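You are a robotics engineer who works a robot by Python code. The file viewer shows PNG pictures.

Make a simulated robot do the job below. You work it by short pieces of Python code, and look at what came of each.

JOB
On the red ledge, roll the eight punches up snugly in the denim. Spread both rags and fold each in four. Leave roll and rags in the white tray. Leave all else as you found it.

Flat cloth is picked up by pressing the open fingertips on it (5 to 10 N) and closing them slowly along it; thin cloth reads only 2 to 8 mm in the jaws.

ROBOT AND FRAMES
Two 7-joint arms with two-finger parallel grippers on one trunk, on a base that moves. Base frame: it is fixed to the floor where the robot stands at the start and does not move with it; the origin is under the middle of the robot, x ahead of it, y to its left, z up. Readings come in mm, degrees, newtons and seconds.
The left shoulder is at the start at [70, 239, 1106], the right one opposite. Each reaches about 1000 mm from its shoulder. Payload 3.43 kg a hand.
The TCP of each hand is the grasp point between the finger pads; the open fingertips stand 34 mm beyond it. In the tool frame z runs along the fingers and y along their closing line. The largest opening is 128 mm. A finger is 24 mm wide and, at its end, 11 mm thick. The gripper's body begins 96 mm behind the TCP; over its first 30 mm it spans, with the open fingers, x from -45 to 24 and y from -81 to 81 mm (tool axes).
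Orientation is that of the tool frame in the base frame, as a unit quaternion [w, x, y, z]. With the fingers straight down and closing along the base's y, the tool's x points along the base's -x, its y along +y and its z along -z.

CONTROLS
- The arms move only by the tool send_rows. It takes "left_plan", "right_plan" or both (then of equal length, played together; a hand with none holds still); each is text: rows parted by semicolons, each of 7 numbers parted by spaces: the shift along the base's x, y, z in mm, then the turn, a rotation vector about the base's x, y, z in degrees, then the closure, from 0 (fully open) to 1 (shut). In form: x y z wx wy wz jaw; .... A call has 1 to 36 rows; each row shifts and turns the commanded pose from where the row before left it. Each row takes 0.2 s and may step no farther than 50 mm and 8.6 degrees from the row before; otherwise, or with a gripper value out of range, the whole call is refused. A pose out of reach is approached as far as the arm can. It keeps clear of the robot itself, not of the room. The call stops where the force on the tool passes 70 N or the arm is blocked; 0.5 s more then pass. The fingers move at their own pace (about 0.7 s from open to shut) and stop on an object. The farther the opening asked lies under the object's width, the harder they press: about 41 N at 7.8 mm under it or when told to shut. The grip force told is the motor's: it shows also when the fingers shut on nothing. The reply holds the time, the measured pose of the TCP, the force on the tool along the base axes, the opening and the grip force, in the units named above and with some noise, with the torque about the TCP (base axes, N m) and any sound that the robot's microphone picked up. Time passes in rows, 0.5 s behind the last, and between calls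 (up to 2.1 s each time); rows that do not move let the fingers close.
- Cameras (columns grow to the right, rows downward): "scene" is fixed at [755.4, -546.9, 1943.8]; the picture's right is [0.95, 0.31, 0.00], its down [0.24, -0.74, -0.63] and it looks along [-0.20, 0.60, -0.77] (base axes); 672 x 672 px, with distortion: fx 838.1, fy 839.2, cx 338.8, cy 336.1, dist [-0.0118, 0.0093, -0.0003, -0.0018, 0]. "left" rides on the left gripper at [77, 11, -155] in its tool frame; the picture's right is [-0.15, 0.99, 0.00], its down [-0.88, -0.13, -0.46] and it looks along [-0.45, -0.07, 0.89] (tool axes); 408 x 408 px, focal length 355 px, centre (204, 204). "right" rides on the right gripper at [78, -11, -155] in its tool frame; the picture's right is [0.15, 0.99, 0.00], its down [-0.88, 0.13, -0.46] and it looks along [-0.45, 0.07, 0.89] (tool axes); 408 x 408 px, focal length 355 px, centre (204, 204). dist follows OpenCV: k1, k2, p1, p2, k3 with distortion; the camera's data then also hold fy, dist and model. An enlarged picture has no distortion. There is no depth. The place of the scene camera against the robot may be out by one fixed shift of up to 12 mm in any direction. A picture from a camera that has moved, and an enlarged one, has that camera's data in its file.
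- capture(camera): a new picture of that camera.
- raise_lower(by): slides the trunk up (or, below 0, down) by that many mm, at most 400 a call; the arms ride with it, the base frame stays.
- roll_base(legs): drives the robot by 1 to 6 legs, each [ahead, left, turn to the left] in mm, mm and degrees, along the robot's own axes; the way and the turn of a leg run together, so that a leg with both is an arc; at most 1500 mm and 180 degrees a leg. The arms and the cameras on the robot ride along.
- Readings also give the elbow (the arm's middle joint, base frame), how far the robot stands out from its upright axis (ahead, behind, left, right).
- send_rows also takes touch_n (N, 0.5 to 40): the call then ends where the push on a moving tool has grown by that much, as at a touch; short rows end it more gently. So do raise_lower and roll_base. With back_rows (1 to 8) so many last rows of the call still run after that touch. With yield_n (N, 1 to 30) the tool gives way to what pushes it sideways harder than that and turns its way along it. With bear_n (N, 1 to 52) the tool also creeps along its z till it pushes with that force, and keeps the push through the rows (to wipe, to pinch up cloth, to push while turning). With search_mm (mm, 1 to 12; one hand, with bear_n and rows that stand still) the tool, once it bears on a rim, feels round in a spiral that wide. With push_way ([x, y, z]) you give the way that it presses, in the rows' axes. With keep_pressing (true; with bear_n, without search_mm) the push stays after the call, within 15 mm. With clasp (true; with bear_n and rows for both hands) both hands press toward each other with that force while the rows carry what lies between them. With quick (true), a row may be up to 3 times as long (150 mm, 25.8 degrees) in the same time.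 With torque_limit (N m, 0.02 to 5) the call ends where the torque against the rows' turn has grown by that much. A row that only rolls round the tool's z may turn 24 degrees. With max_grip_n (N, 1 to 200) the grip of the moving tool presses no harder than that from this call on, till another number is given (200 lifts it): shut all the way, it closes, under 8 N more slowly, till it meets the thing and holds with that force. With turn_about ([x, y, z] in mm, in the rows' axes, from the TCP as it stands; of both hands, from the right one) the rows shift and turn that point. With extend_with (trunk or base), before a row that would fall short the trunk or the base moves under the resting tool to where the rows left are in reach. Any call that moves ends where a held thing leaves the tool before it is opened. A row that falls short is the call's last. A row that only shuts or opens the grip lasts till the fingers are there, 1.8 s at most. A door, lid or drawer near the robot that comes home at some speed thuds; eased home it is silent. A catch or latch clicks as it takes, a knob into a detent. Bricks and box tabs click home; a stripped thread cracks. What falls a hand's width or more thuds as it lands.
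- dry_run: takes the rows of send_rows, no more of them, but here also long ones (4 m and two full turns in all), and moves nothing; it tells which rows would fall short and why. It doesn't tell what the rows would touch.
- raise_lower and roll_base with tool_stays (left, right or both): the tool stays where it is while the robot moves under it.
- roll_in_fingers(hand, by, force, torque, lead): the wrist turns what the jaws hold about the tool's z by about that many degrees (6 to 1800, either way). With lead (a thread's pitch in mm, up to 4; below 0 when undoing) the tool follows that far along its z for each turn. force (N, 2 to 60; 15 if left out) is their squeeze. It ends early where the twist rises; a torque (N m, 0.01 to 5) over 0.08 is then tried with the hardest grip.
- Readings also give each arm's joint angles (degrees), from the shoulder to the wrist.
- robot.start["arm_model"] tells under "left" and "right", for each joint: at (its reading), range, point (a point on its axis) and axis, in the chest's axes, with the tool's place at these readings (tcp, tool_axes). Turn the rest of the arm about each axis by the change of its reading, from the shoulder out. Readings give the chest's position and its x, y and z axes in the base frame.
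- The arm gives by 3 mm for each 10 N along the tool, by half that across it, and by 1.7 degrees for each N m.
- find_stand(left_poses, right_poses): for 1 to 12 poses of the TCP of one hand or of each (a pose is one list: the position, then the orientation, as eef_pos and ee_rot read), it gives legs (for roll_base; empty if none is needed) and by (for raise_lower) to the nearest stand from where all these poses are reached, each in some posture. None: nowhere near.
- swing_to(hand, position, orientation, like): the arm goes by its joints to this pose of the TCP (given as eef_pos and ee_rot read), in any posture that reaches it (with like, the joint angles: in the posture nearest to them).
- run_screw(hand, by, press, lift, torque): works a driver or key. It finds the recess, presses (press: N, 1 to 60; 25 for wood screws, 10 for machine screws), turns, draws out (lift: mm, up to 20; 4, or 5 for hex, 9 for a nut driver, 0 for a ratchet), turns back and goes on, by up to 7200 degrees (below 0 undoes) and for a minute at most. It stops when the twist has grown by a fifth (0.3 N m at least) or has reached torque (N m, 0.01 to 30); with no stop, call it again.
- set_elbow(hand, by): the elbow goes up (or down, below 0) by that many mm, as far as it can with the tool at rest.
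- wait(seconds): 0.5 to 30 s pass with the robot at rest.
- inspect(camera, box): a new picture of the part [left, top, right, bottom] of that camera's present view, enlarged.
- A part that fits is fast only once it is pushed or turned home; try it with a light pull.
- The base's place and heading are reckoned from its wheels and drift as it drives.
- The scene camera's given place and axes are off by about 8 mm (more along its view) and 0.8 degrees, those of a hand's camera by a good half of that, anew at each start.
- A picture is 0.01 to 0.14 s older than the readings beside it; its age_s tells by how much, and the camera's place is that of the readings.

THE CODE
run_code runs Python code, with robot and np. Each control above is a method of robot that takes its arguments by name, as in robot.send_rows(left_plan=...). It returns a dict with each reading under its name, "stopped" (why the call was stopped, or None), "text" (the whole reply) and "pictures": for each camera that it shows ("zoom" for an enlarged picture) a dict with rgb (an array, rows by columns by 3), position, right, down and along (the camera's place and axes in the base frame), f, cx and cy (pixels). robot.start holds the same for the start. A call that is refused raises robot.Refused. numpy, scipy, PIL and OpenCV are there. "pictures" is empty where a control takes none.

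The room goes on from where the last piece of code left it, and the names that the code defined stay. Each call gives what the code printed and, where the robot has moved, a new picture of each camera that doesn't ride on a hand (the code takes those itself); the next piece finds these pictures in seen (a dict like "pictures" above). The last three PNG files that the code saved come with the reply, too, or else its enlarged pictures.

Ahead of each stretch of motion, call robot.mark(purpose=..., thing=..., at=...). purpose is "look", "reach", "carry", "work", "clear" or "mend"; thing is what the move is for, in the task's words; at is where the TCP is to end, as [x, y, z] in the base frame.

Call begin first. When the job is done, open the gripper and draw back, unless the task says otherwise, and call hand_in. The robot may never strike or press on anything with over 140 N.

Request:
begin()

```text
The code runs in /workdir/runs/start0.
clock: 0.0
left_eef_pos: [489.9, 405.2, 1106.2]
left_ee_rot: [0.001, -0.003, 1.0, -0.003]
left_force: [0.0, 0.0, 0.0]
left_wrist_torque: [0.0, 0.0, 0.0]
left_grip_width: 127.8
left_grasp_force: 0.1
left_joint angles: [-18.4, 129.1, 28.6, 108.3, 126.6, -82.9, 32.5]
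left_elbow: [186.1, 562.0, 1365.0]
right_eef_pos: [441.9, -9.5, 1108.9]
right_ee_rot: [-0.001, 0.0, 1.0, 0.0]
right_force: [0.0, 0.0, 0.0]
right_wrist_torque: [0.0, 0.0, 0.0]
right_grip_width: 127.8
right_grasp_force: 0.1
right_joint angles: [115.4, 18.4, -80.4, 110.6, -61.2, 97.1, -84.0]
right_elbow: [444.0, -344.0, 1290.0]
trunk travel left (down, up): [-586.0, 354.0]
robot x, y, heading: [-0.1, 3.1, -0.1]
stands out: [540.0, 300.0, 650.0, 410.0]
chest position: [3.8, 1.5, 1105.9]
chest axes: [[1.0, 0.0, -0.0034], [0.0, 1.0, -0.0013], [0.0034, 0.0013, 1.0]]
at 0 s; pictures: scene
```

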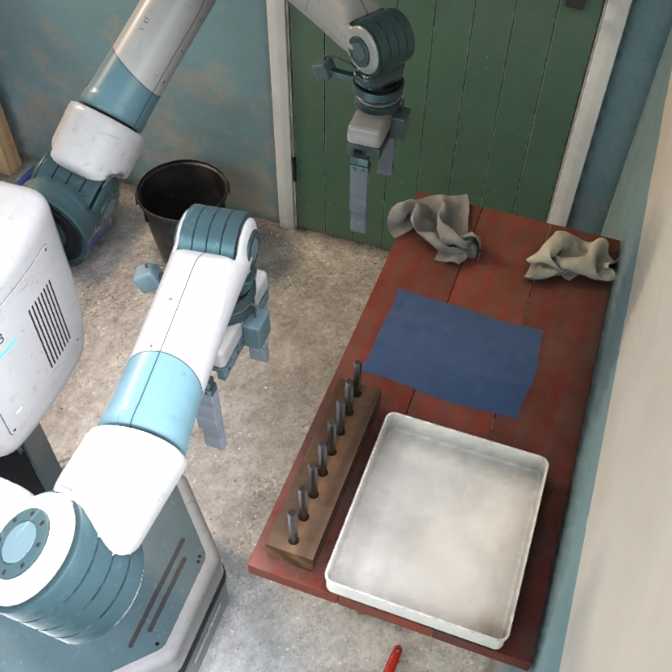

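```python
import numpy as np, cv2, json
from PIL import Image
print(robot.start.keys())
print(robot.start['arm_model'])
S=robot.start['pictures']['scene']
print({k:v for k,v in S.items() if k!='rgb'})
def save(p,name,scale=1):
    im=Image.fromarray(p['rgb'] if isinstance(p,dict) else p)
    if scale!=1: im=im.resize((int(im.width*scale),int(im.height*scale)),Image.LANCZOS)
    im.save(name)
r=robot.inspect(camera='scene',box=[240,330,440,590]); print(r['text']); print({k:v for k,v in r['pictures']['zoom'].items() if k!='rgb'}); Z1=r['pictures']['zoom']; save(Z1,'z1.png')
r=robot.inspect(camera='scene',box=[370,170,630,430]); Z2=r['pictures']['zoom']; save(Z2,'z2.png')
L=robot.capture(camera='left')['pictures']['left']; R=robot.capture(camera='right')['pictures']['right']
save(np.hstack([L['rgb'],R['rgb']]),'lr.png',1.5)
print({k:v for k,v in L.items() if k!='rgb'})
```

```text
dict_keys(['stopped', 'text', 'clock', 'left_eef_pos', 'left_ee_rot', 'left_force', 'left_wrist_torque', 'left_grip_width', 'left_grasp_force', 'left_joint angles', 'left_elbow', 'right_eef_pos', 'right_ee_rot', 'right_force', 'right_wrist_torque', 'right_grip_width', 'right_grasp_force', 'right_joint angles', 'right_elbow', 'trunk travel left (down, up)', 'robot x, y, heading', 'stands out', 'chest position', 'chest axes', 'pictures', 'arm_model'])
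{'left': {'at': [-18.44, 129.05, 28.59, 108.32, 126.58, -82.92, 32.53], 'range': [[-66.0, 170.0], [-23.0, 147.0], [-147.0, 147.0], [2.0, 144.0], [-164.0, 164.0], [-115.0, 115.0], [-172.0, 172.0]], 'point': [[66.2, 161.8, 0.8], [66.2, 238.0, 0.9], [91.5, 337.7, 77.9], [181.7, 560.5, 260.2], [288.0, 524.3, 267.3], [480.3, 403.0, 241.0], [480.8, 402.8, 186.0]], 'axis': [[0.0, -1.0, -0.0013], [0.9498, 0.0004, -0.313], [-0.1972, -0.7758, -0.5994], [0.2411, 0.5542, -0.7967], [-0.8401, 0.5301, 0.1146], [-0.5338, -0.8456, -0.0018], [-0.0084, 0.0031, 1.0]], 'slides': [False, False, False, False, False, False, False], 'tcp': [482.3, 402.2, 5.0], 'tool_axes': [[-1.0, -0.0046, -0.0084], [-0.0046, 1.0, -0.0032], [0.0084, -0.0031, -1.0]]}, 'right': {'at': [115.37, 18.43, -80.42, 110.56, -61.15, 97.06, -84.01], 'range': [[-66.0, 170.0], [-23.0, 147.0], [-147.0, 147.0], [2.0, 144.0], [-164.0, 164.0], [-115.0, 115.0], [-172.0, 172.0]], 'point': [[66.2, -164.8, 0.4], [66.2, -240.9, 0.3], [176.2, -281.6, 52.8], [439.7, -346.0, 184.8], [457.0, -238.7, 214.0], [433.0, -12.8, 242.4], [433.3, -12.7, 187.4]], 'axis': [[0.0, -1.0, -0.0013], [0.4316, 0.0012, -0.9021], [0.8558, -0.3166, 0.409], [-0.473, -0.1591, 0.8666], [-0.1046, 0.9867, 0.1241], [-0.9945, -0.1047, -0.0053], [0.0051, 0.0018, -1.0]], 'slides': [False, False, False, False, False, False, False], 'tcp': [434.3, -12.4, 6.4], 'tool_axes': [[-1.0, -0.0003, -0.0051], [-0.0003, 1.0, 0.0018], [0.0051, 0.0018, -1.0]]}}
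{'position': array([ 755.4, -546.9, 1943.8]), 'right': array([0.9492, 0.3146, 0.    ]), 'down': array([ 0.2436, -0.7351, -0.6327]), 'along': array([-0.199 ,  0.6006, -0.7744]), 'f': 838.1, 'cx': 338.8, 'cy': 336.1, 'fy': 839.2, 'dist': array([-0.0118,  0.0093, -0.0003, -0.0018,  0.    ]), 'model': 'radial', 'age_s': 0.115}
2.58 times; it has an f, cx and cy of its own
{'position': array([ 755.4, -546.9, 1943.8]), 'right': array([0.9492, 0.3146, 0.    ]), 'down': array([ 0.2436, -0.7351, -0.6327]), 'along': array([-0.199 ,  0.6006, -0.7744]), 'f': 2165.5, 'cx': 332.2, 'cy': 15.6, 'age_s': 0.115}
{'position': array([ 412.4,  417.5, 1261.9]), 'right': array([ 0.1419,  0.9899, -0.0046]), 'down': array([ 0.8802, -0.124 ,  0.458 ]), 'along': array([ 0.4528, -0.069 , -0.8889]), 'f': 355.1, 'cx': 204.0, 'cy': 204.0, 'age_s': 0.03}
at 0 s; pictures: z1.png, z2.png, lr.png
```

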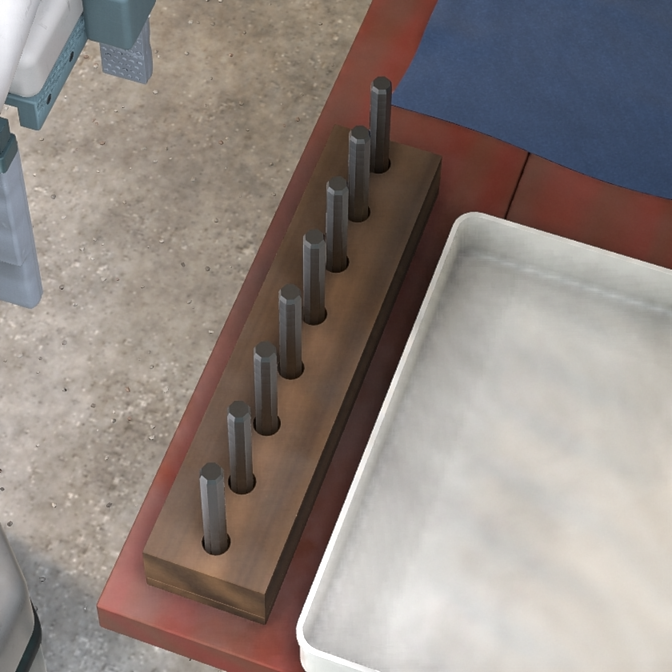

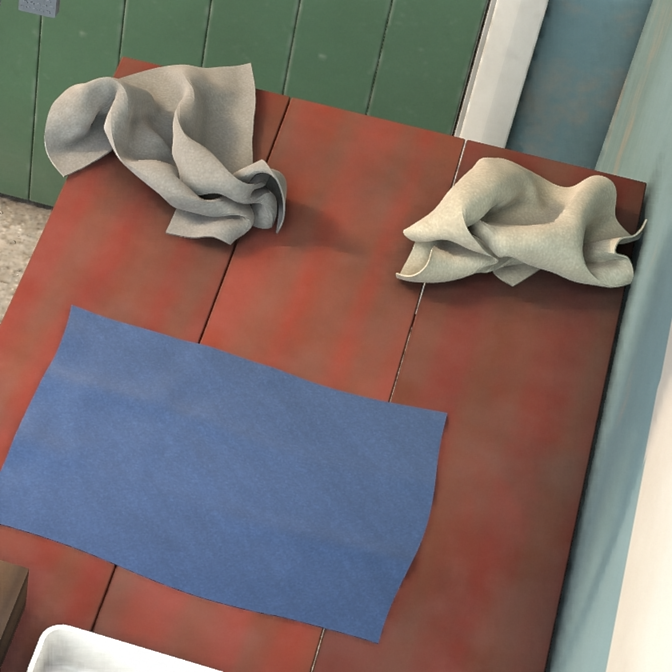

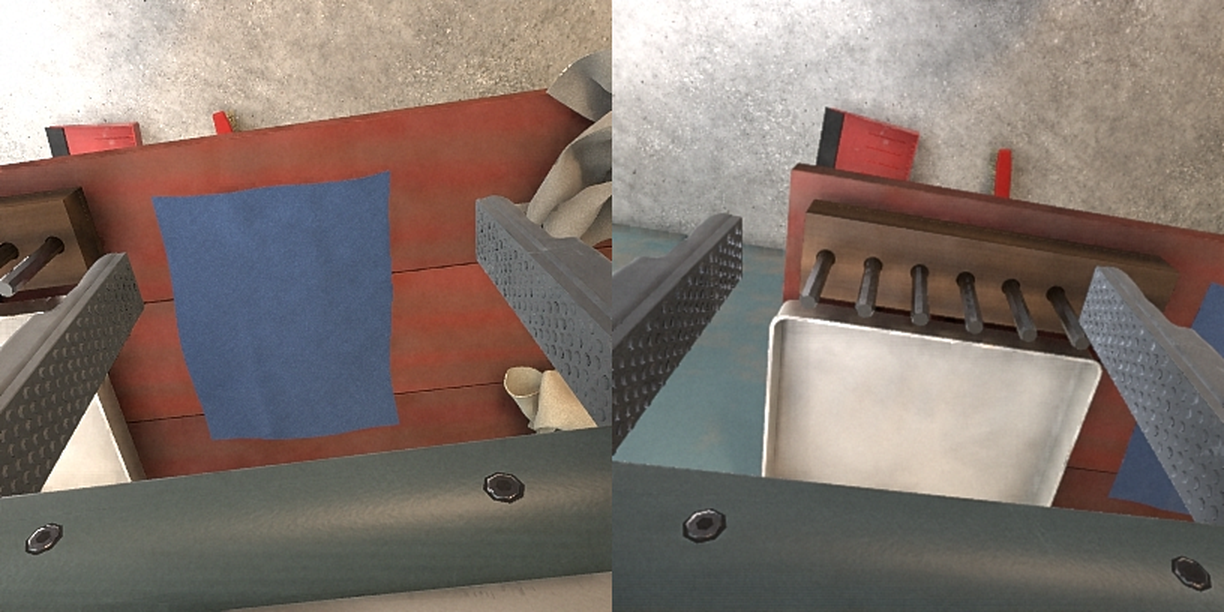

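```python
from scipy.spatial.transform import Rotation as Rot
def ray(p,u,v):
    f=p['f']; fy=p.get('fy',f)
    if 'dist' in p and p['dist'] is not None:
        K=np.array([[f,0,p['cx']],[0,fy,p['cy']],[0,0,1.]])
        x,y=cv2.undistortPoints(np.array([[[u,v]]],float),K,np.array(p['dist'],float))[0,0]
    else: x=(u-p['cx'])/f; y=(v-p['cy'])/fy
    d=np.array(p['along'])+x*np.array(p['right'])+y*np.array(p['down'])
    return np.array(p['position'],float),d/np.linalg.norm(d)
def onz(p,u,v,z):
    o,d=ray(p,u,v); return o+d*(z-o[2])/d[2]
def tri(*obs):
    A=np.zeros((3,3));b=np.zeros(3);rs=[]
    for p,u,v in obs:
        o,d=ray(p,u,v);M=np.eye(3)-np.outer(d,d);A+=M;b+=M@o;rs.append((o,M))
    X=np.linalg.solve(A,b)
    return X,[round(float(np.linalg.norm(M@(X-o))),1) for o,M in rs]
def proj(p,X):
    d=np.array(X,float)-p['position'];z=d@p['along'];x=d@p['right']/z;y=d@p['down']/z
    if 'dist' in p and p['dist'] is not None:
        k1,k2,p1,p2,k3=p['dist'];r2=x*x+y*y;s=1+k1*r2+k2*r2*r2
        x,y=x*s+2*p1*x*y+p2*(r2+2*x*x),y*s+p1*(r2+2*y*y)+2*p2*x*y
    return np.array([p['cx']+p['f']*x,p['cy']+p.get('fy',p['f'])*y])
np.set_printoptions(precision=1,suppress=True,linewidth=160)
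print(tri((Z2,72,306),(L,389/1.5,171/1.5)))
print(tri((Z2,447,412),(L,399/1.5,423/1.5)))
print(tri((Z2,380,641),(L,211/1.5,438/1.5)))
print(tri((Z1,392,104),(L,153/1.5,197/1.5)))
print('ledge corner',tri((Z1,97,604),(R,(792-612)/1.5,165/1.5)))
print('stand corner',tri((Z1,143,553),(R,(806-612)/1.5,213/1.5)))
for a,b in zip([(211,470),(238,408),(265,349),(290,291),(314,236),(336,183)],[(808,303),(865,311),(921,319),(976,327),(1029,335),(1081,343)]):
    print('punch top',tri((Z1,*a),(R,(b[0]-612)/1.5,b[1]/1.5)))
ZR=robot.inspect(camera='right',box=[110,110,390,390])['pictures']['zoom']; save(ZR,'zr.png')
ZL=robot.inspect(camera='left',box=[0,90,300,390])['pictures']['zoom']; save(ZL,'zl.png')
print(ZR['rgb'].shape)
```

```text
(array([528.8, 471.7, 809.6]), [3.4, 3.4])
(array([800.9, 462.4, 806.1]), [0.9, 0.9])
(array([791. , 257.6, 810.8]), [2.4, 2.4])
(array([521.9, 269.2, 814. ]), [3.9, 3.9])
ledge corner (array([ 474.9, -110.1,  817.3]), [0.4, 0.4])
stand corner (array([499. , -90.5, 859.4]), [2.1, 2.1])
punch top (array([534.4, -71.8, 941.9]), [1.8, 1.8])
punch top (array([535.2, -33.3, 941. ]), [2.0, 2.0])
punch top (array([536.4,   5.5, 939.7]), [2.2, 2.2])
punch top (array([537.1,  44.1, 939.6]), [2.4, 2.4])
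punch top (array([537.9,  82. , 939.8]), [2.5, 2.5])
punch top (array([538.3, 119.2, 941. ]), [2.7, 2.7])
(408, 408, 3)
at 0 s; pictures: zr.png, zl.png
```

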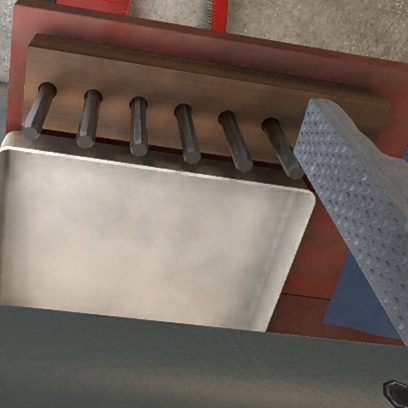

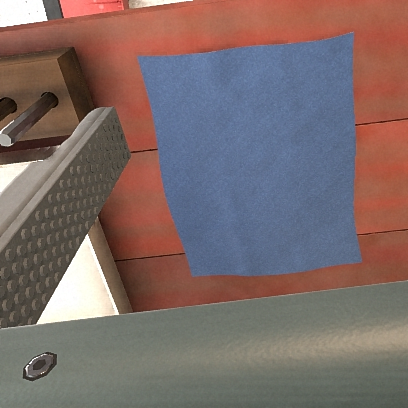

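```python
def ortho(p,z,x0,x1,y0,y1,s=1.0,grid=50):
    # image: up = +x, left = +y (robot's view)
    xs=x1-np.arange(int((x1-x0)*s))/s; ys=y1-np.arange(int((y1-y0)*s))/s
    X,Y=np.meshgrid(xs,ys,indexing='ij')
    d=np.stack([X,Y,np.full_like(X,z)],-1)-p['position']
    zz=d@p['along'];x=d@p['right']/zz;y=d@p['down']/zz
    if 'dist' in p and p['dist'] is not None:
        k1,k2,p1,p2,k3=p['dist'];r2=x*x+y*y;k=1+k1*r2+k2*r2*r2
        x,y=x*k+2*p1*x*y+p2*(r2+2*x*x),y*k+p1*(r2+2*y*y)+2*p2*x*y
    u=p['cx']+p['f']*x;v=p['cy']+p.get('fy',p['f'])*y
    im=cv2.remap(np.ascontiguousarray(p['rgb']),u.astype(np.float32),v.astype(np.float32),cv2.INTER_CUBIC)
    if grid:
        ov=im.copy()
        for gx in range(int(np.ceil(x0/grid))*grid,int(x1),grid):
            r=int((x1-gx)*s);cv2.line(ov,(0,r),(im.shape[1],r),(255,255,0),1)
        for gy in range(int(np.ceil(y0/grid))*grid,int(y1),grid):
            c=int((y1-gy)*s);cv2.line(ov,(c,0),(c,im.shape[0]),(255,255,0),1)
        im=cv2.addWeighted(im,0.75,ov,0.25,0)
        for gx in range(int(np.ceil(x0/grid))*grid,int(x1),grid):
            cv2.putText(im,str(gx),(2,int((x1-gx)*s)-2),0,0.4,(255,255,0),1)
        for gy in range(int(np.ceil(y0/grid))*grid,int(y1),grid):
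            cv2.putText(im,str(gy),(int((y1-gy)*s)+2,12),0,0.4,(255,255,0),1)
    return im
save(ortho(S,812,400,1000,-200,900,1.0),'o.png')
ZA=robot.inspect(camera='scene',box=[380,170,492,282])['pictures']['zoom']; save(ZA,'za.png')
ZB=robot.inspect(camera='scene',box=[515,200,627,312])['pictures']['zoom']; save(ZB,'zb.png')
for n,uv in dict(tray1=(390,413),tray2=(548,461),tray3=(505,641),tray4=(327,580)).items(): print(n,onz(S,*uv,850),onz(S,*uv,860))
print(tri((Z1,468,212),(R,(1100-612)/1.5,362/1.5)))
print(tri((Z1,302,645),(R,(773-612)/1.5,317/1.5)))
for uv in [(417,193),(621,241),(531,669),(249,566)]: print(onz(S,*uv,812))
```

```text
tray1 [599.5 179.  850. ] [600.9 172.4 860. ]
tray2 [849.7 170.4 850. ] [848.8 163.8 860. ]
tray3 [ 841.2 -116.5  850. ] [ 840.4 -120.4  860. ]
tray4 [ 594.1 -110.6  850. ] [ 595.6 -114.6  860. ]
(array([602.1, 180.3, 855.3]), [2.2, 2.2])
(array([ 596.2, -113.2,  860.1]), [1.3, 1.3])
[497.5 736.  812. ]
[906.8 726.4 812. ]
[ 884.1 -127.2  812. ]
[ 476.2 -110.6  812. ]
at 0 s; pictures: o.png, za.png, zb.png
```

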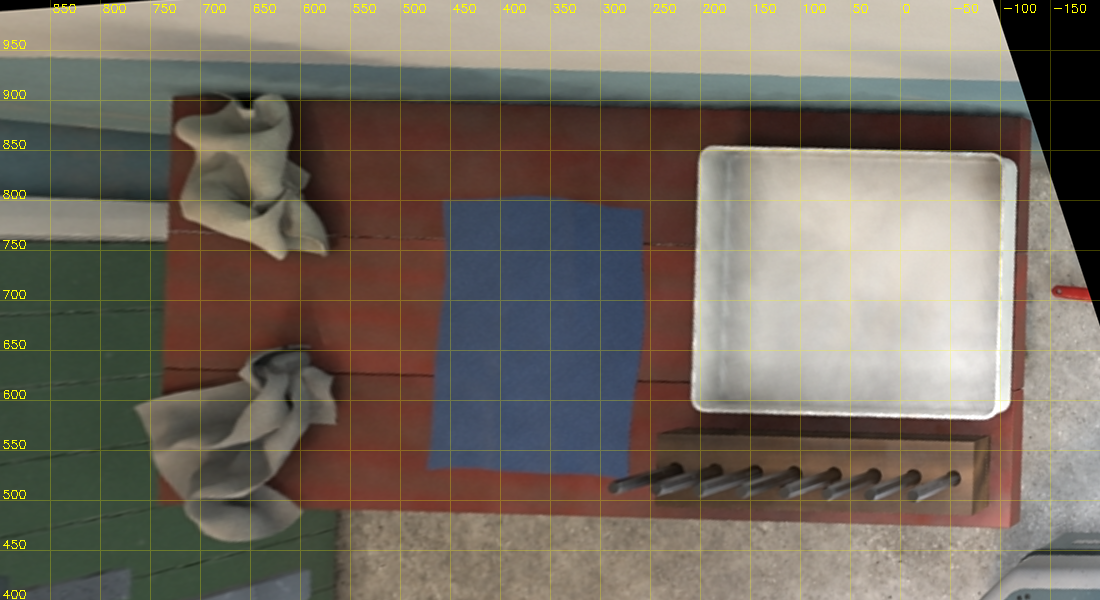

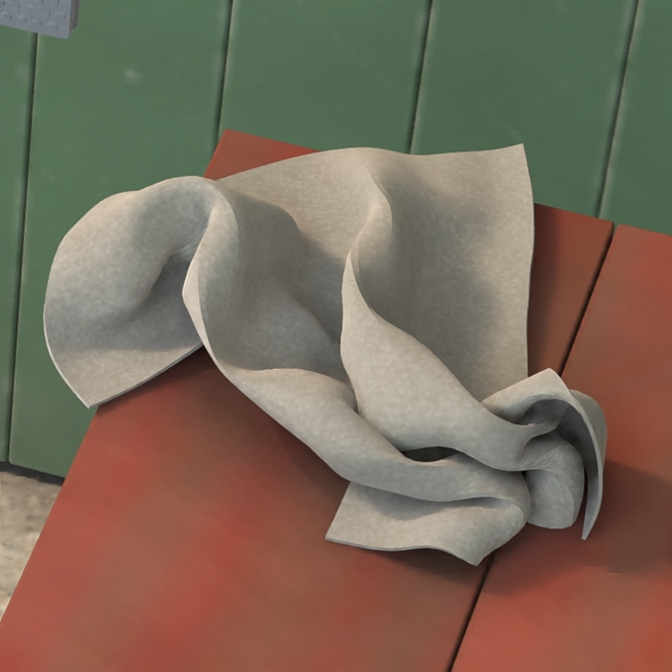

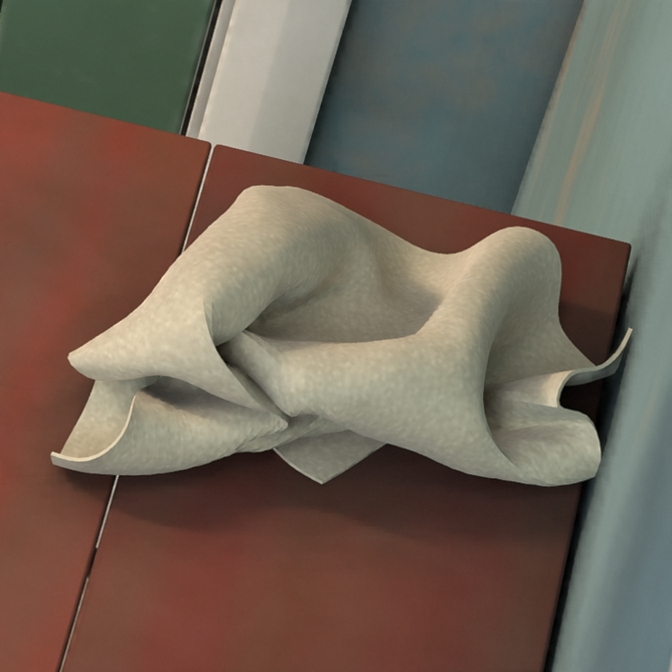

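```python
print('door bottom',onz(S,300,229,0),onz(S,385,250,0))
print('bucket rim (z 280)',onz(S,185,160,280),onz(S,185,222,280),onz(S,137,192,280),onz(S,231,190,280))
print('dustpan',onz(R,(825-612)/1.5,110/1.5,0),onz(R,(918-612)/1.5,132/1.5,0),tri((R,(825-612)/1.5,110/1.5),(L,47/1.5,128/1.5)))
print('brush',tri((R,(1005-612)/1.5,150/1.5),(L,219/1.5,112/1.5)))
for z in (100,200,300): print('base front',z,onz(S,222,565,z),onz(S,185,480,z))
ZP=robot.inspect(camera='scene',box=[255,470,367,582])['pictures']['zoom']; save(ZP,'zp.png')
ZQ=robot.inspect(camera='scene',box=[300,345,412,457])['pictures']['zoom']; save(ZQ,'zq.png')
ZS=robot.inspect(camera='scene',box=[0,130,340,470])['pictures']['zoom']; save(ZS,'zs.png')
```

```text
door bottom [ -12.4 1358.2    0. ] [ 285.2 1352.9    0. ]
bucket rim (z 280) [-344.5 1260.9  280. ] [-226.3 1006.8  280. ] [-417.2 1080.2  280. ] [-154.8 1176.7  280. ]
dustpan [ 544.5 -204.6    0. ] [560.9   8.9   0. ] (array([ 532.6, -202.2,    1.5]), [11.7, 11.7])
brush (array([548.5, 204.4,  62.9]), [12.3, 12.3])
base front 100 [240.1 146.4 100. ] [ 63.5 323.5 100. ]
base front 200 [268.  108.8 200. ] [101.  276.3 200. ]
base front 300 [296.   71.2 300. ] [138.5 229.1 300. ]
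at 0 s; pictures: zp.png, zq.png, zs.png
```

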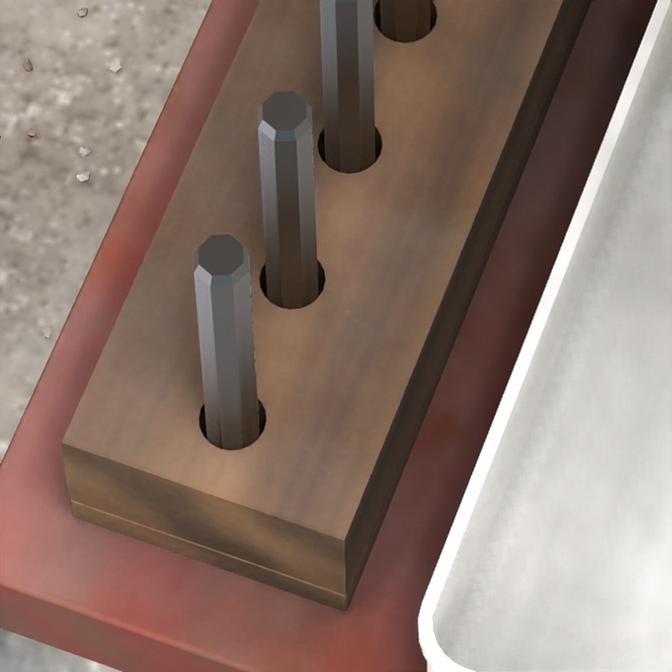

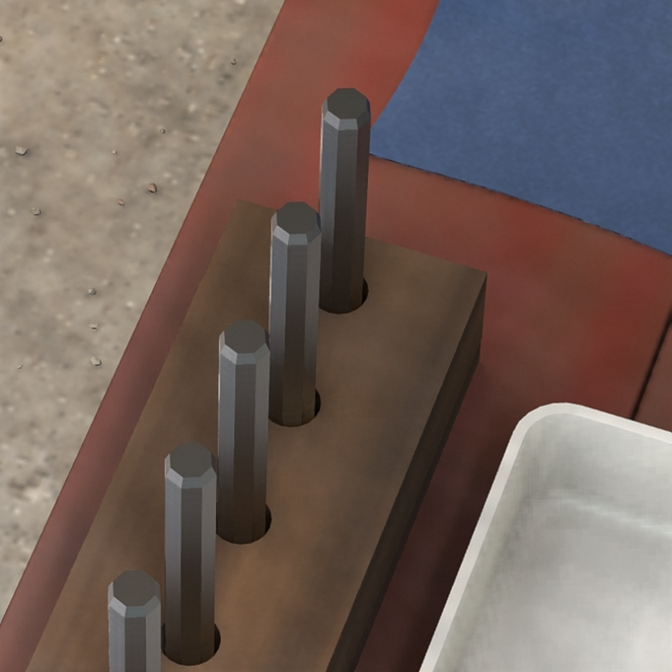

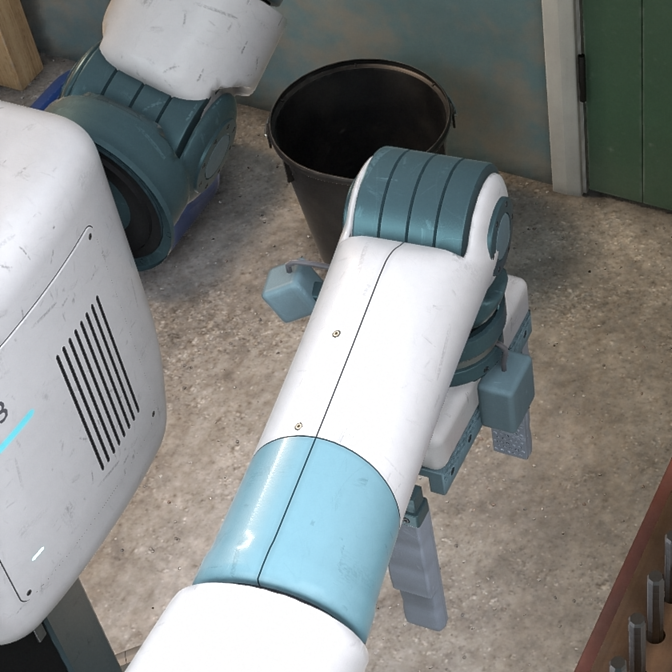

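```python
from scipy.optimize import least_squares
from scipy.spatial.transform import Slerp
AM=robot.start['arm_model']
def fk(hand,q):
    m=AM[hand];Rm=np.eye(3);t=np.zeros(3);pts=[]
    for i in range(7):
        ax=np.array(m['axis'][i]);ax/=np.linalg.norm(ax);p=np.array(m['point'][i])
        pts.append(Rm@p+t)
        Ri=Rot.from_rotvec(ax*np.radians(q[i]-m['at'][i])).as_matrix()
        t=Rm@(p-Ri@p)+t;Rm=Rm@Ri
    return Rm@np.array(m['tcp'])+t,Rm@np.array(m['tool_axes']).T,pts
def ik(hand,pos,Rt,chest,q0,w=0.02):
    m=AM[hand];rg=np.array(m['range']);mid=rg.mean(1);half=(rg[:,1]-rg[:,0])/2
    def f(q):
        p,Rm,_=fk(hand,q)
        return np.r_[p+chest-pos,200*Rot.from_matrix(Rm@Rt.T).as_rotvec(),3*((q-mid)/half)**3,w*(q-q0)*0.3]
    s=least_squares(f,np.clip(q0,rg[:,0]+1,rg[:,1]-1),bounds=(rg[:,0],rg[:,1]),max_nfev=60)
    p,Rm,pts=fk(hand,s.x)
    return s.x,np.linalg.norm(s.fun[:6]),pts[3]+chest
def Rz(a): return Rot.from_euler('z',a,degrees=True).as_matrix()
def Ry(a): return Rot.from_euler('y',a,degrees=True).as_matrix()
def Rx(a): return Rot.from_euler('x',a,degrees=True).as_matrix()
D0=np.array([[-1,0,0],[0,1,0],[0,0,-1.]])   # fingers down, camera to the robot's side
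def q2R(q): return Rot.from_quat([q[1],q[2],q[3],q[0]]).as_matrix()
def R2q(R): q=Rot.from_matrix(R).as_quat(); return [float(q[3]),float(q[0]),float(q[1]),float(q[2])]
qR=np.array(AM['right']['at']);qL=np.array(AM['left']['at'])
for chest in ([100,300,1106],[100,350,1200]):
    chest=np.array(chest,float);print(chest)
    q=qR
    for n,p,Rt in [('p1',[535,-90,915],Rx(65)@Rz(-90)@D0),('place',[700,375,850],Rx(-25)@Rz(-90)@D0),('p8',[540,180,915],Rx(65)@Rz(-90)@D0),
                   ('vert',[790,340,846],Rz(-90)@D0),('lean',[680,340,846],Ry(-55)@Rz(-90)@D0),('rake0',[740,340,835],Ry(-65)@Rz(180)@D0),('rake1',[530,340,860],Ry(-65)@Rz(-180)@D0),('tray',[800,30,850],Rz(-90)@D0)]:
        q,e,el=ik('right',np.array(p),Rt,chest,q);print(' R',n,q,round(e,1),el)
    q=qL
    for n,p,Rt in [('vert',[790,400,846],Rz(-90)@D0),('lean',[680,400,846],Ry(-55)@Rz(-90)@D0),('rake0',[740,400,835],Ry(-65)@Rz(180)@D0),('rake1',[530,400,860],Ry(-65)@Rz(-180)@D0),('ragB',[840,650,850],D0)]:
        q,e,el=ik('left',np.array(p),Rt,chest,q);print(' L',n,q,round(e,1),el)
```

```text
[ 100.  300. 1106.]
 R p1 [ 50.4  87.7 -63.5 104.4 -27.2  69.8 -94.3] 0.0 [ 211.  -367.8 1087.7]
 R place [  98.   -11.2 -111.2   66.4  -79.8   96.9  -15.9] 0.1 [ 577.9  172.3 1153.6]
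 R p8 [ 52.7  63.5 -61.  129.2 -64.   42.1 -46.4] 0.0 [ 348.6 -311.4  987.7]
 R vert [  92.8    3.3 -100.3   64.2  -82.8   82.3  -29.9] 0.0 [ 595.4   66.5 1123.2]
 R lean [  99.3    1.8 -121.3  120.4 -144.    91.7   41.1] 0.1 [ 592.2   73.3 1160.5]
 R rake0 [  91.5    4.4 -120.7  112.  -159.4   93.9  124.3] 0.1 [ 595.8   54.2 1101.9]
 R rake1 [ 103.2  -20.5 -128.4  137.2 -133.4  115.   164.5] 0.2 [ 552.4  233.3 1177.4]
 R tray [  94.    36.4 -100.7   78.9  -85.2   82.6  -48.1] 0.0 [ 529.7 -169.1 1126.3]
 L vert [-66.  147.   52.1 101.4 104.5 -45.8 -30.9] 95.1 [ 514.9  749.5 1241.9]
 L lean [-66.  147.   43.5 136.3  23.  -61.7  35.3] 67.4 [ 514.8  752.3 1237.9]
 L rake0 [-66.  147.   39.  129.5  11.5 -56.8 -51.4] 88.0 [ 514.5  753.9 1235.9]
 L rake1 [-66.  147.   47.  144.   30.8 -64.7 -56.1] 131.0 [ 514.9  751.1 1239.5]
 L ragB [ -66.   147.    37.5   74.2  -56.6   56.9 -156.9] 24.1 [ 514.4  754.5 1235.3]
[ 100.  350. 1200.]
 R p1 [  37.5   83.7  -61.2   91.6  -27.    73.9 -108.3] 0.0 [ 224.9 -313.5 1149.5]
 R place [  89.    -5.1 -112.2   71.5  -89.5   93.1  -13.5] 0.0 [ 590.   177.5 1181.9]
 R p8 [ 37.2  65.9 -56.9 120.9 -57.5  43.9 -68.1] 0.0 [ 301.5 -270.7 1051.9]
 R vert [ 83.9   8.9 -99.5  67.1 -91.4  78.3 -31.2] 0.0 [ 591.6   75.  1151.1]
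 R lean [  87.1    8.3 -126.5  119.  -159.    92.4   39.9] 0.1 [ 592.5   73.6 1160.8]
 R rake0 [  90.8    1.3 -138.7  108.9 -164.    88.1  140.8] 0.2 [ 595.3  121.1 1183.3]
 R rake1 [  92.4  -21.  -146.   134.6 -144.4  115.   172. ] 3.3 [ 560.4  279.6 1191.3]
 R tray [ 83.5  39.4 -97.2  75.1 -92.   78.  -53.8] 0.0 [ 515.2 -137.8 1157.1]
 L vert [-66.  147.   43.6 107.7  97.1 -30.1 -23.7] 161.0 [ 514.8  802.3 1331.9]
 L lean [-66.  147.   36.3 131.8  16.6 -44.8  39.1] 142.3 [ 514.3  804.9 1328.8]
 L rake0 [-66.  147.   34.2 126.3   7.4 -42.5 -47.9] 166.1 [ 514.1  805.8 1327.9]
 L rake1 [-66.  147.   32.2 144.    7.2 -51.8 -45.2] 168.2 [ 513.9  806.5 1327.2]
 L ragB [ -66.   147.    30.3   87.4  -62.3   36.3 -146.5] 73.1 [ 513.6  807.4 1326.4]
at 0 s; pictures: none, as the robot has not moved
```

```python
rng=np.random.default_rng(0)
def ikall(hand,pos,Rt,chest,n=25):
    rg=np.array(AM[hand]['range']);out=[]
    for i in range(n):
        q,e,el=ik(hand,np.array(pos,float),Rt,np.array(chest,float),rng.uniform(rg[:,0],rg[:,1]),w=0.0)
        if e<2 and not any(np.abs(q-o[0]).max()<15 for o in out): out.append((q,el))
    return out
for p,Rt in [([790,400,846],Rz(-90)@D0),([790,400,846],Rz(90)@D0),([740,400,835],Ry(-65)@Rz(180)@D0),([490,405,1106],D0)]:
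    print(p)
    for q,el in ikall('left',p,Rt,[80,300,1150]if p[0]>500 else [0,0,1106]): print('  ',q,el)
```

```text
[790, 400, 846]
   [  89.7   18.4 -101.4   71.2  -86.3   79.1  142.5] [ 562.8  642.7 1143.6]
   [ 85.6  18.9 -93.6  71.3  87.9 -84.  -37.4] [ 560.8  646.  1118.6]
[790, 400, 846]
   [  89.2   18.5 -100.5   71.2  -87.1   79.7  -37.4] [ 562.6  643.3 1140.6]
   [ 86.6  18.8 -95.5  71.3  89.3 -82.8 142.6] [ 561.3  645.5 1124.8]
[740, 400, 835]
   [  45.7   29.4  -71.7  117.7   -9.5  -84.3 -105.1] [432.5 721.6 888.4]
   [ 17.5   7.4 -31.1 117.7 161.5  73.4  32.4] [302.6 576.6 752.6]
   [  8.  -22.7  -4.  117.7 -17.9 -60.7 172. ] [235.  371.4 765. ]
   [ 60.1  31.4 -89.9 117.7  -4.7 -86.3 -89.7] [478.4 733.8 961.5]
[490, 405, 1106]
   [ 128.8   63.8 -103.4  107.1  -67.1  105.7 -135.5] [ 240.2  608.1 1238.6]
   [ -25.2  124.7   38.6  107.   -57.8   88.6 -144.5] [ 199.7  578.2 1332.8]
   [101.8 -23.   67.  107.   70.  112.4  89.7] [ 460.8   98.2 1203.4]
   [ 129.5   63.7 -104.4  107.1  113.1 -105.3   44.3] [ 239.1  607.9 1240.6]
   [ 101.7  -23.    67.   107.  -110.  -112.5  -90.3] [ 460.9   98.2 1203.2]
   [ 136.7  -22.6  114.2  107.  -130.8  -77.4  -70.2] [ 353.7  100.2 1394.8]
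   [-24.  125.7  36.3 107.  123.1 -87.3  34.7] [ 197.3  574.4 1339.8]
at 0 s; pictures: none, as the robot has not moved
```

```python
robot.mark(purpose='reach',thing='punches and denim on the red ledge',at=[512,308,1109])
r=robot.roll_base(legs=[[70,317,0]]); print(r['text']); last=r
L=robot.capture(camera='left')['pictures']['left']; R=robot.capture(camera='right')['pictures']['right']
save(np.hstack([L['rgb'],R['rgb']]),'lr.png',1.5)
```

```text
clock: 2.9
left_eef_pos: [558.7, 722.3, 1106.4]
left_ee_rot: [0.0, -0.003, 1.0, -0.003]
left_force: [0.3, 0.1, 0.2]
left_wrist_torque: [-0.01, 0.06, 0.0]
left_grip_width: 127.8
left_grasp_force: 0.1
left_joint angles: [-18.4, 129.1, 28.6, 108.3, 126.7, -82.9, 32.5]
left_elbow: [255.0, 880.0, 1365.0]
right_eef_pos: [511.4, 307.6, 1109.3]
right_ee_rot: [-0.001, -0.001, 1.0, -0.001]
right_force: [0.4, -0.6, 0.4]
right_wrist_torque: [0.13, 0.08, -0.01]
right_grip_width: 127.8
right_grasp_force: 0.1
right_joint angles: [115.4, 18.4, -80.4, 110.5, -61.1, 97.1, -84.0]
right_elbow: [515.0, -27.0, 1290.0]
trunk travel left (down, up): [-586.0, 354.0]
robot x, y, heading: [68.7, 321.1, 0.1]
stands out: [540.0, 300.0, 650.0, 410.0]
chest position: [73.5, 317.9, 1105.9]
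chest axes: [[1.0, 0.002, -0.0033], [-0.002, 1.0, -0.0009], [0.0033, 0.0009, 1.0]]
at 3 s; pictures: scene, lr.png
```

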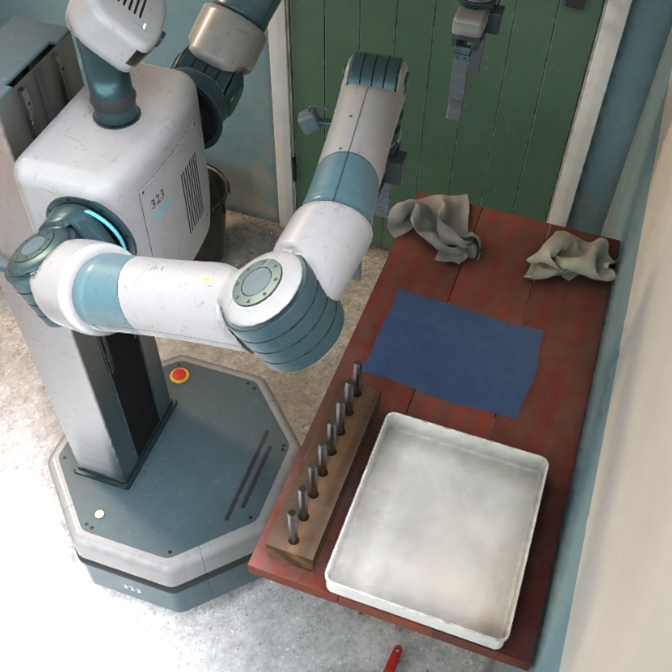

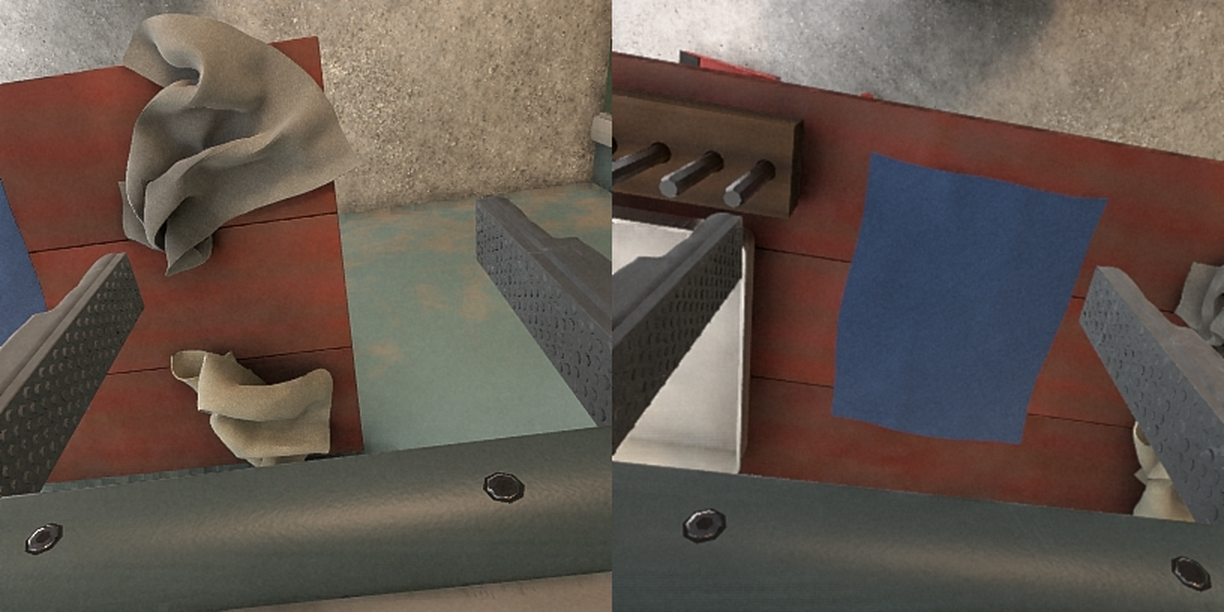

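```python
from scipy.interpolate import PchipInterpolator, CubicSpline
L1,R1=L,R
CMD={}
def sync(r,hands=('left','right')):
    for h in hands:
        j=CMD[h][2] if h in CMD else 0.0
        CMD[h]=[np.array(r[h+'_eef_pos'],float),q2R(r[h+'_ee_rot']),j]
sync(last)
def J(w): return float(np.clip(1-w/128.,0,1))
def dense(hand,wps):
    p0,R0,j0=CMD[hand]
    P=[p0];Rs=[R0];Js=[j0]
    for w in wps:
        P.append(np.array(w[0],float) if w[0] is not None else P[-1]);Rs.append(w[1] if len(w)>1 and w[1] is not None else Rs[-1]);Js.append(w[2] if len(w)>2 and w[2] is not None else Js[-1])
    return np.array(P),Rs,np.array(Js)
def plan(wl=None,wr=None,v=35,w=7,ease=True,hold=0,nmin=1,lin=False):
    H={h:dense(h,x) for h,x in (('left',wl),('right',wr)) if x}
    n=len(next(iter(H.values()))[0])
    seg=np.zeros(n-1)
    for P,Rs,Js in H.values():
        assert len(P)==n
        for i in range(n-1):
            seg[i]=max(seg[i],np.linalg.norm(P[i+1]-P[i])/(v[i] if np.ndim(v) else v),np.degrees(Rot.from_matrix(Rs[i+1]@Rs[i].T).magnitude())/w,0.2)
    t=np.r_[0,np.cumsum(seg)]
    N=max(nmin,int(np.ceil(t[-1]+(1.5 if ease and t[-1]>2 else 0))))
    while True:
        wt=np.ones(N)
        if ease and N>=4: wt[0]=wt[-1]=0.45; wt[1]=wt[-2]=0.85
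        ts=np.r_[0,np.cumsum(wt)]/wt.sum()*t[-1]; ts[-1]=t[-1]
        out={};ok=True
        for h,(P,Rs,Js) in H.items():
            pp=np.array([np.interp(ts,t,P[:,k]) for k in range(3)]).T if (lin or n==2) else PchipInterpolator(t,P)(ts)
            rr=Slerp(t,Rot.from_matrix(np.array(Rs)))(np.clip(ts,0,t[-1])); jj=np.interp(ts,t,Js)
            rows=[np.r_[pp[i+1]-pp[i],np.degrees((rr[i+1]*rr[i].inv()).as_rotvec()),jj[i+1]] for i in range(N)]
            if max(np.linalg.norm(x[:3]) for x in rows)>49.5 or max(np.linalg.norm(x[3:6]) for x in rows)>8.5: ok=False
            rows+=[np.r_[np.zeros(6),Js[-1]]]*hold
            out[h]=(rows,[P[-1],Rs[-1],Js[-1]])
        if ok: return out
        N+=1
def txt(rows): return '; '.join(' '.join('%.3f'%x for x in r) for r in rows)
def brief(r,hands):
    s='t=%.1f stopped=%s'%(r['clock'],r['stopped'])
    for h in hands:
        e=np.array(r[h+'_eef_pos'])-CMD[h][0]; ea=np.degrees(Rot.from_matrix(q2R(r[h+'_ee_rot'])@CMD[h][1].T).as_rotvec())
        s+='\n %s pos %s err %s %s F %s T %s w %.1f g %.1f q %s el %s'%(h,np.array(r[h+'_eef_pos']),e,ea,r[h+'_force'],r[h+'_wrist_torque'],r[h+'_grip_width'],r[h+'_grasp_force'],np.round(r[h+'_joint angles']).astype(int),r[h+'_elbow'])
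    known=('clock','left_','right_','trunk','robot x','stands','chest')
    ex=[l for l in r['text'].split('\n') if not l.startswith(known)]
    if ex: s+='\n '+' | '.join(ex)
    print(s)
def go(wl=None,wr=None,v=35,w=7,ease=True,hold=0,nmin=1,dry=False,lin=False,**kw):
    global last
    pl=plan(wl,wr,v,w,ease,hold,nmin,lin)
    N=len(next(iter(pl.values()))[0])
    if dry:
        print(N,'rows:',robot.dry_run(**{h+'_plan':txt(pl[h][0][:36]) for h in pl})['text']);return
    for a in range(0,N,36):
        r=robot.send_rows(**{h+'_plan':txt(pl[h][0][a:a+36]) for h in pl},**kw)
        if r['stopped']: break
    for h in pl: CMD[h]=list(pl[h][1])
    last=r; brief(r,pl.keys())
    if r['stopped'] or 'bear_n' in kw: sync(r,pl.keys())
    return r
def cap(c): return robot.capture(camera=c)['pictures'][c]
def zoom(c,box): return robot.inspect(camera=c,box=[int(b) for b in box])['pictures']['zoom']
TH=70
RG=Rx(TH)@Rz(-90)@D0; aG=RG[:,2]
G=np.array([535,-72,905.])
pre=G-(27+55)*aG+[0,0,10]
print(pre)
go(wr=[([525,40,1075],Rx(35)@Rz(-55)@D0,J(70)),([533,-125,1010],Rx(62)@Rz(-85)@D0,J(40)),(pre,RG,J(40))],dry=True)
```

```text
[ 535.  -149.1  943. ]
19 rows: every row is in reach
at 3 s; pictures: scene
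```

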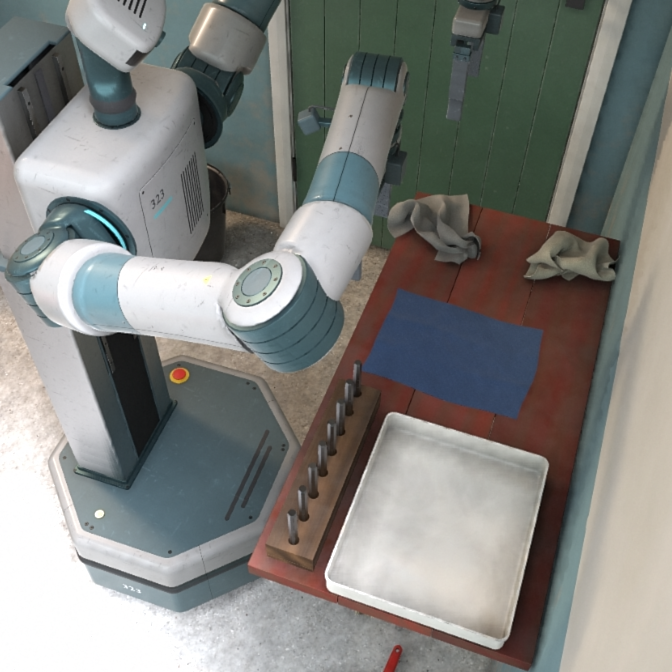

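```python
robot.mark(purpose='reach',thing='first punch',at=pre.tolist())
go(wr=[([525,40,1075],Rx(35)@Rz(-55)@D0,J(70)),([533,-120,1005],Rx(62)@Rz(-85)@D0,J(40)),(pre,RG,J(40))])
R2=cap('right'); save(R2,'r.png',2)
```

```text
t=7.8 stopped=None
 right pos [ 534.1 -149.5  943.5] err [-0.9 -0.4  0.5] [0.2 0.  0.1] F [0.5, -3.5, 0.9] T [0.11, 0.04, 0.14] w 41.1 g 0.1 q [  75   86  -87   88  -20   85 -100] el [201.0, -348.0, 1092.0]
 right joints allow a turn about the tool's z of: [270.0, -70.0]
at 8 s; pictures: scene, r.png
```

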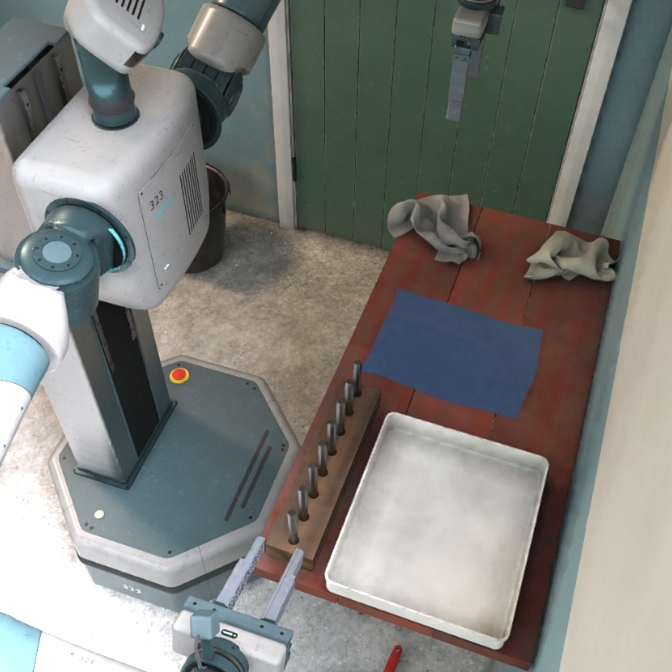

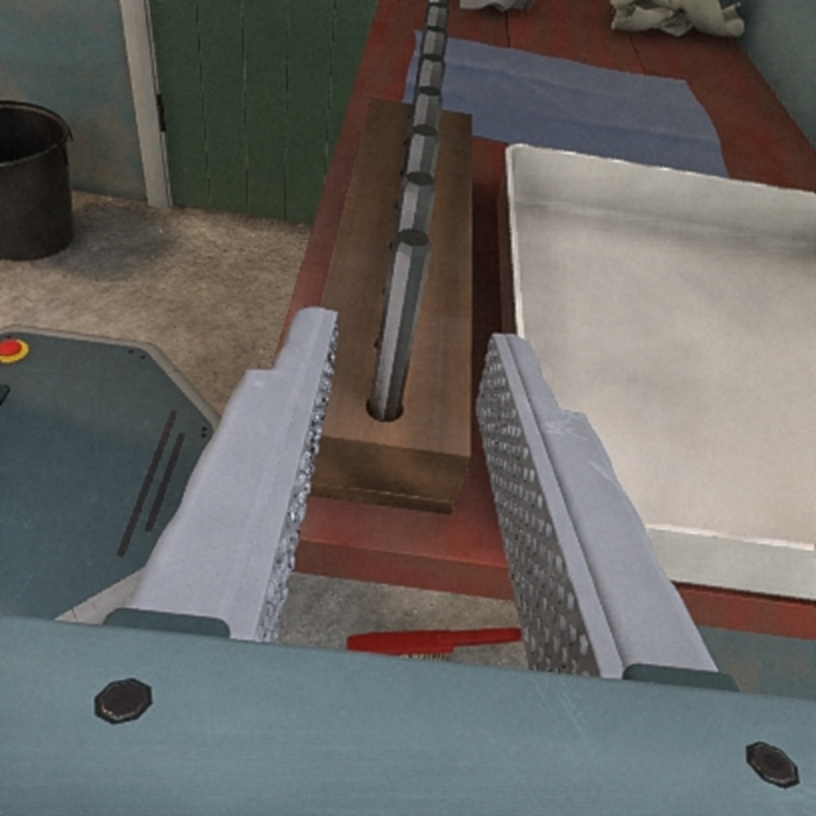

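```python
ST2=dict(last)
ZF=zoom('scene',[215,495,327,607]); save(ZF,'zf.png')
ZG=zoom('right',[130,100,280,250]); save(ZG,'zg.png',2)
ZH=zoom('right',[170,0,400,130]); save(ZH,'zh.png',2.5)
def toolpt(st,h,p): return np.array(st[h+'_eef_pos'])+q2R(st[h+'_ee_rot'])@np.array(p,float)
for sy in (-1,1):
    for sx in (1,-1):
        X=toolpt(ST2,'right',[12*sx,20.5*sy,34]); print(sx,sy,X,proj(ZF,X),proj(ZG,X)*2)
print(ZH['rgb'].shape)
```

```text
1 -1 [ 513.5 -113.5  943.3] [309.3 233.1] [225.6 282.8]
-1 -1 [ 513.5 -121.6  920.7] [302.6 312.3] [202.3 493.3]
1 1 [ 554.5 -113.4  943.3] [487.9 288.4] [618.7 338. ]
-1 1 [ 554.5 -121.5  920.7] [479.1 367.6] [575.6 542.9]
(408, 408, 3)
at 8 s; pictures: zf.png, zg.png, zh.png
```

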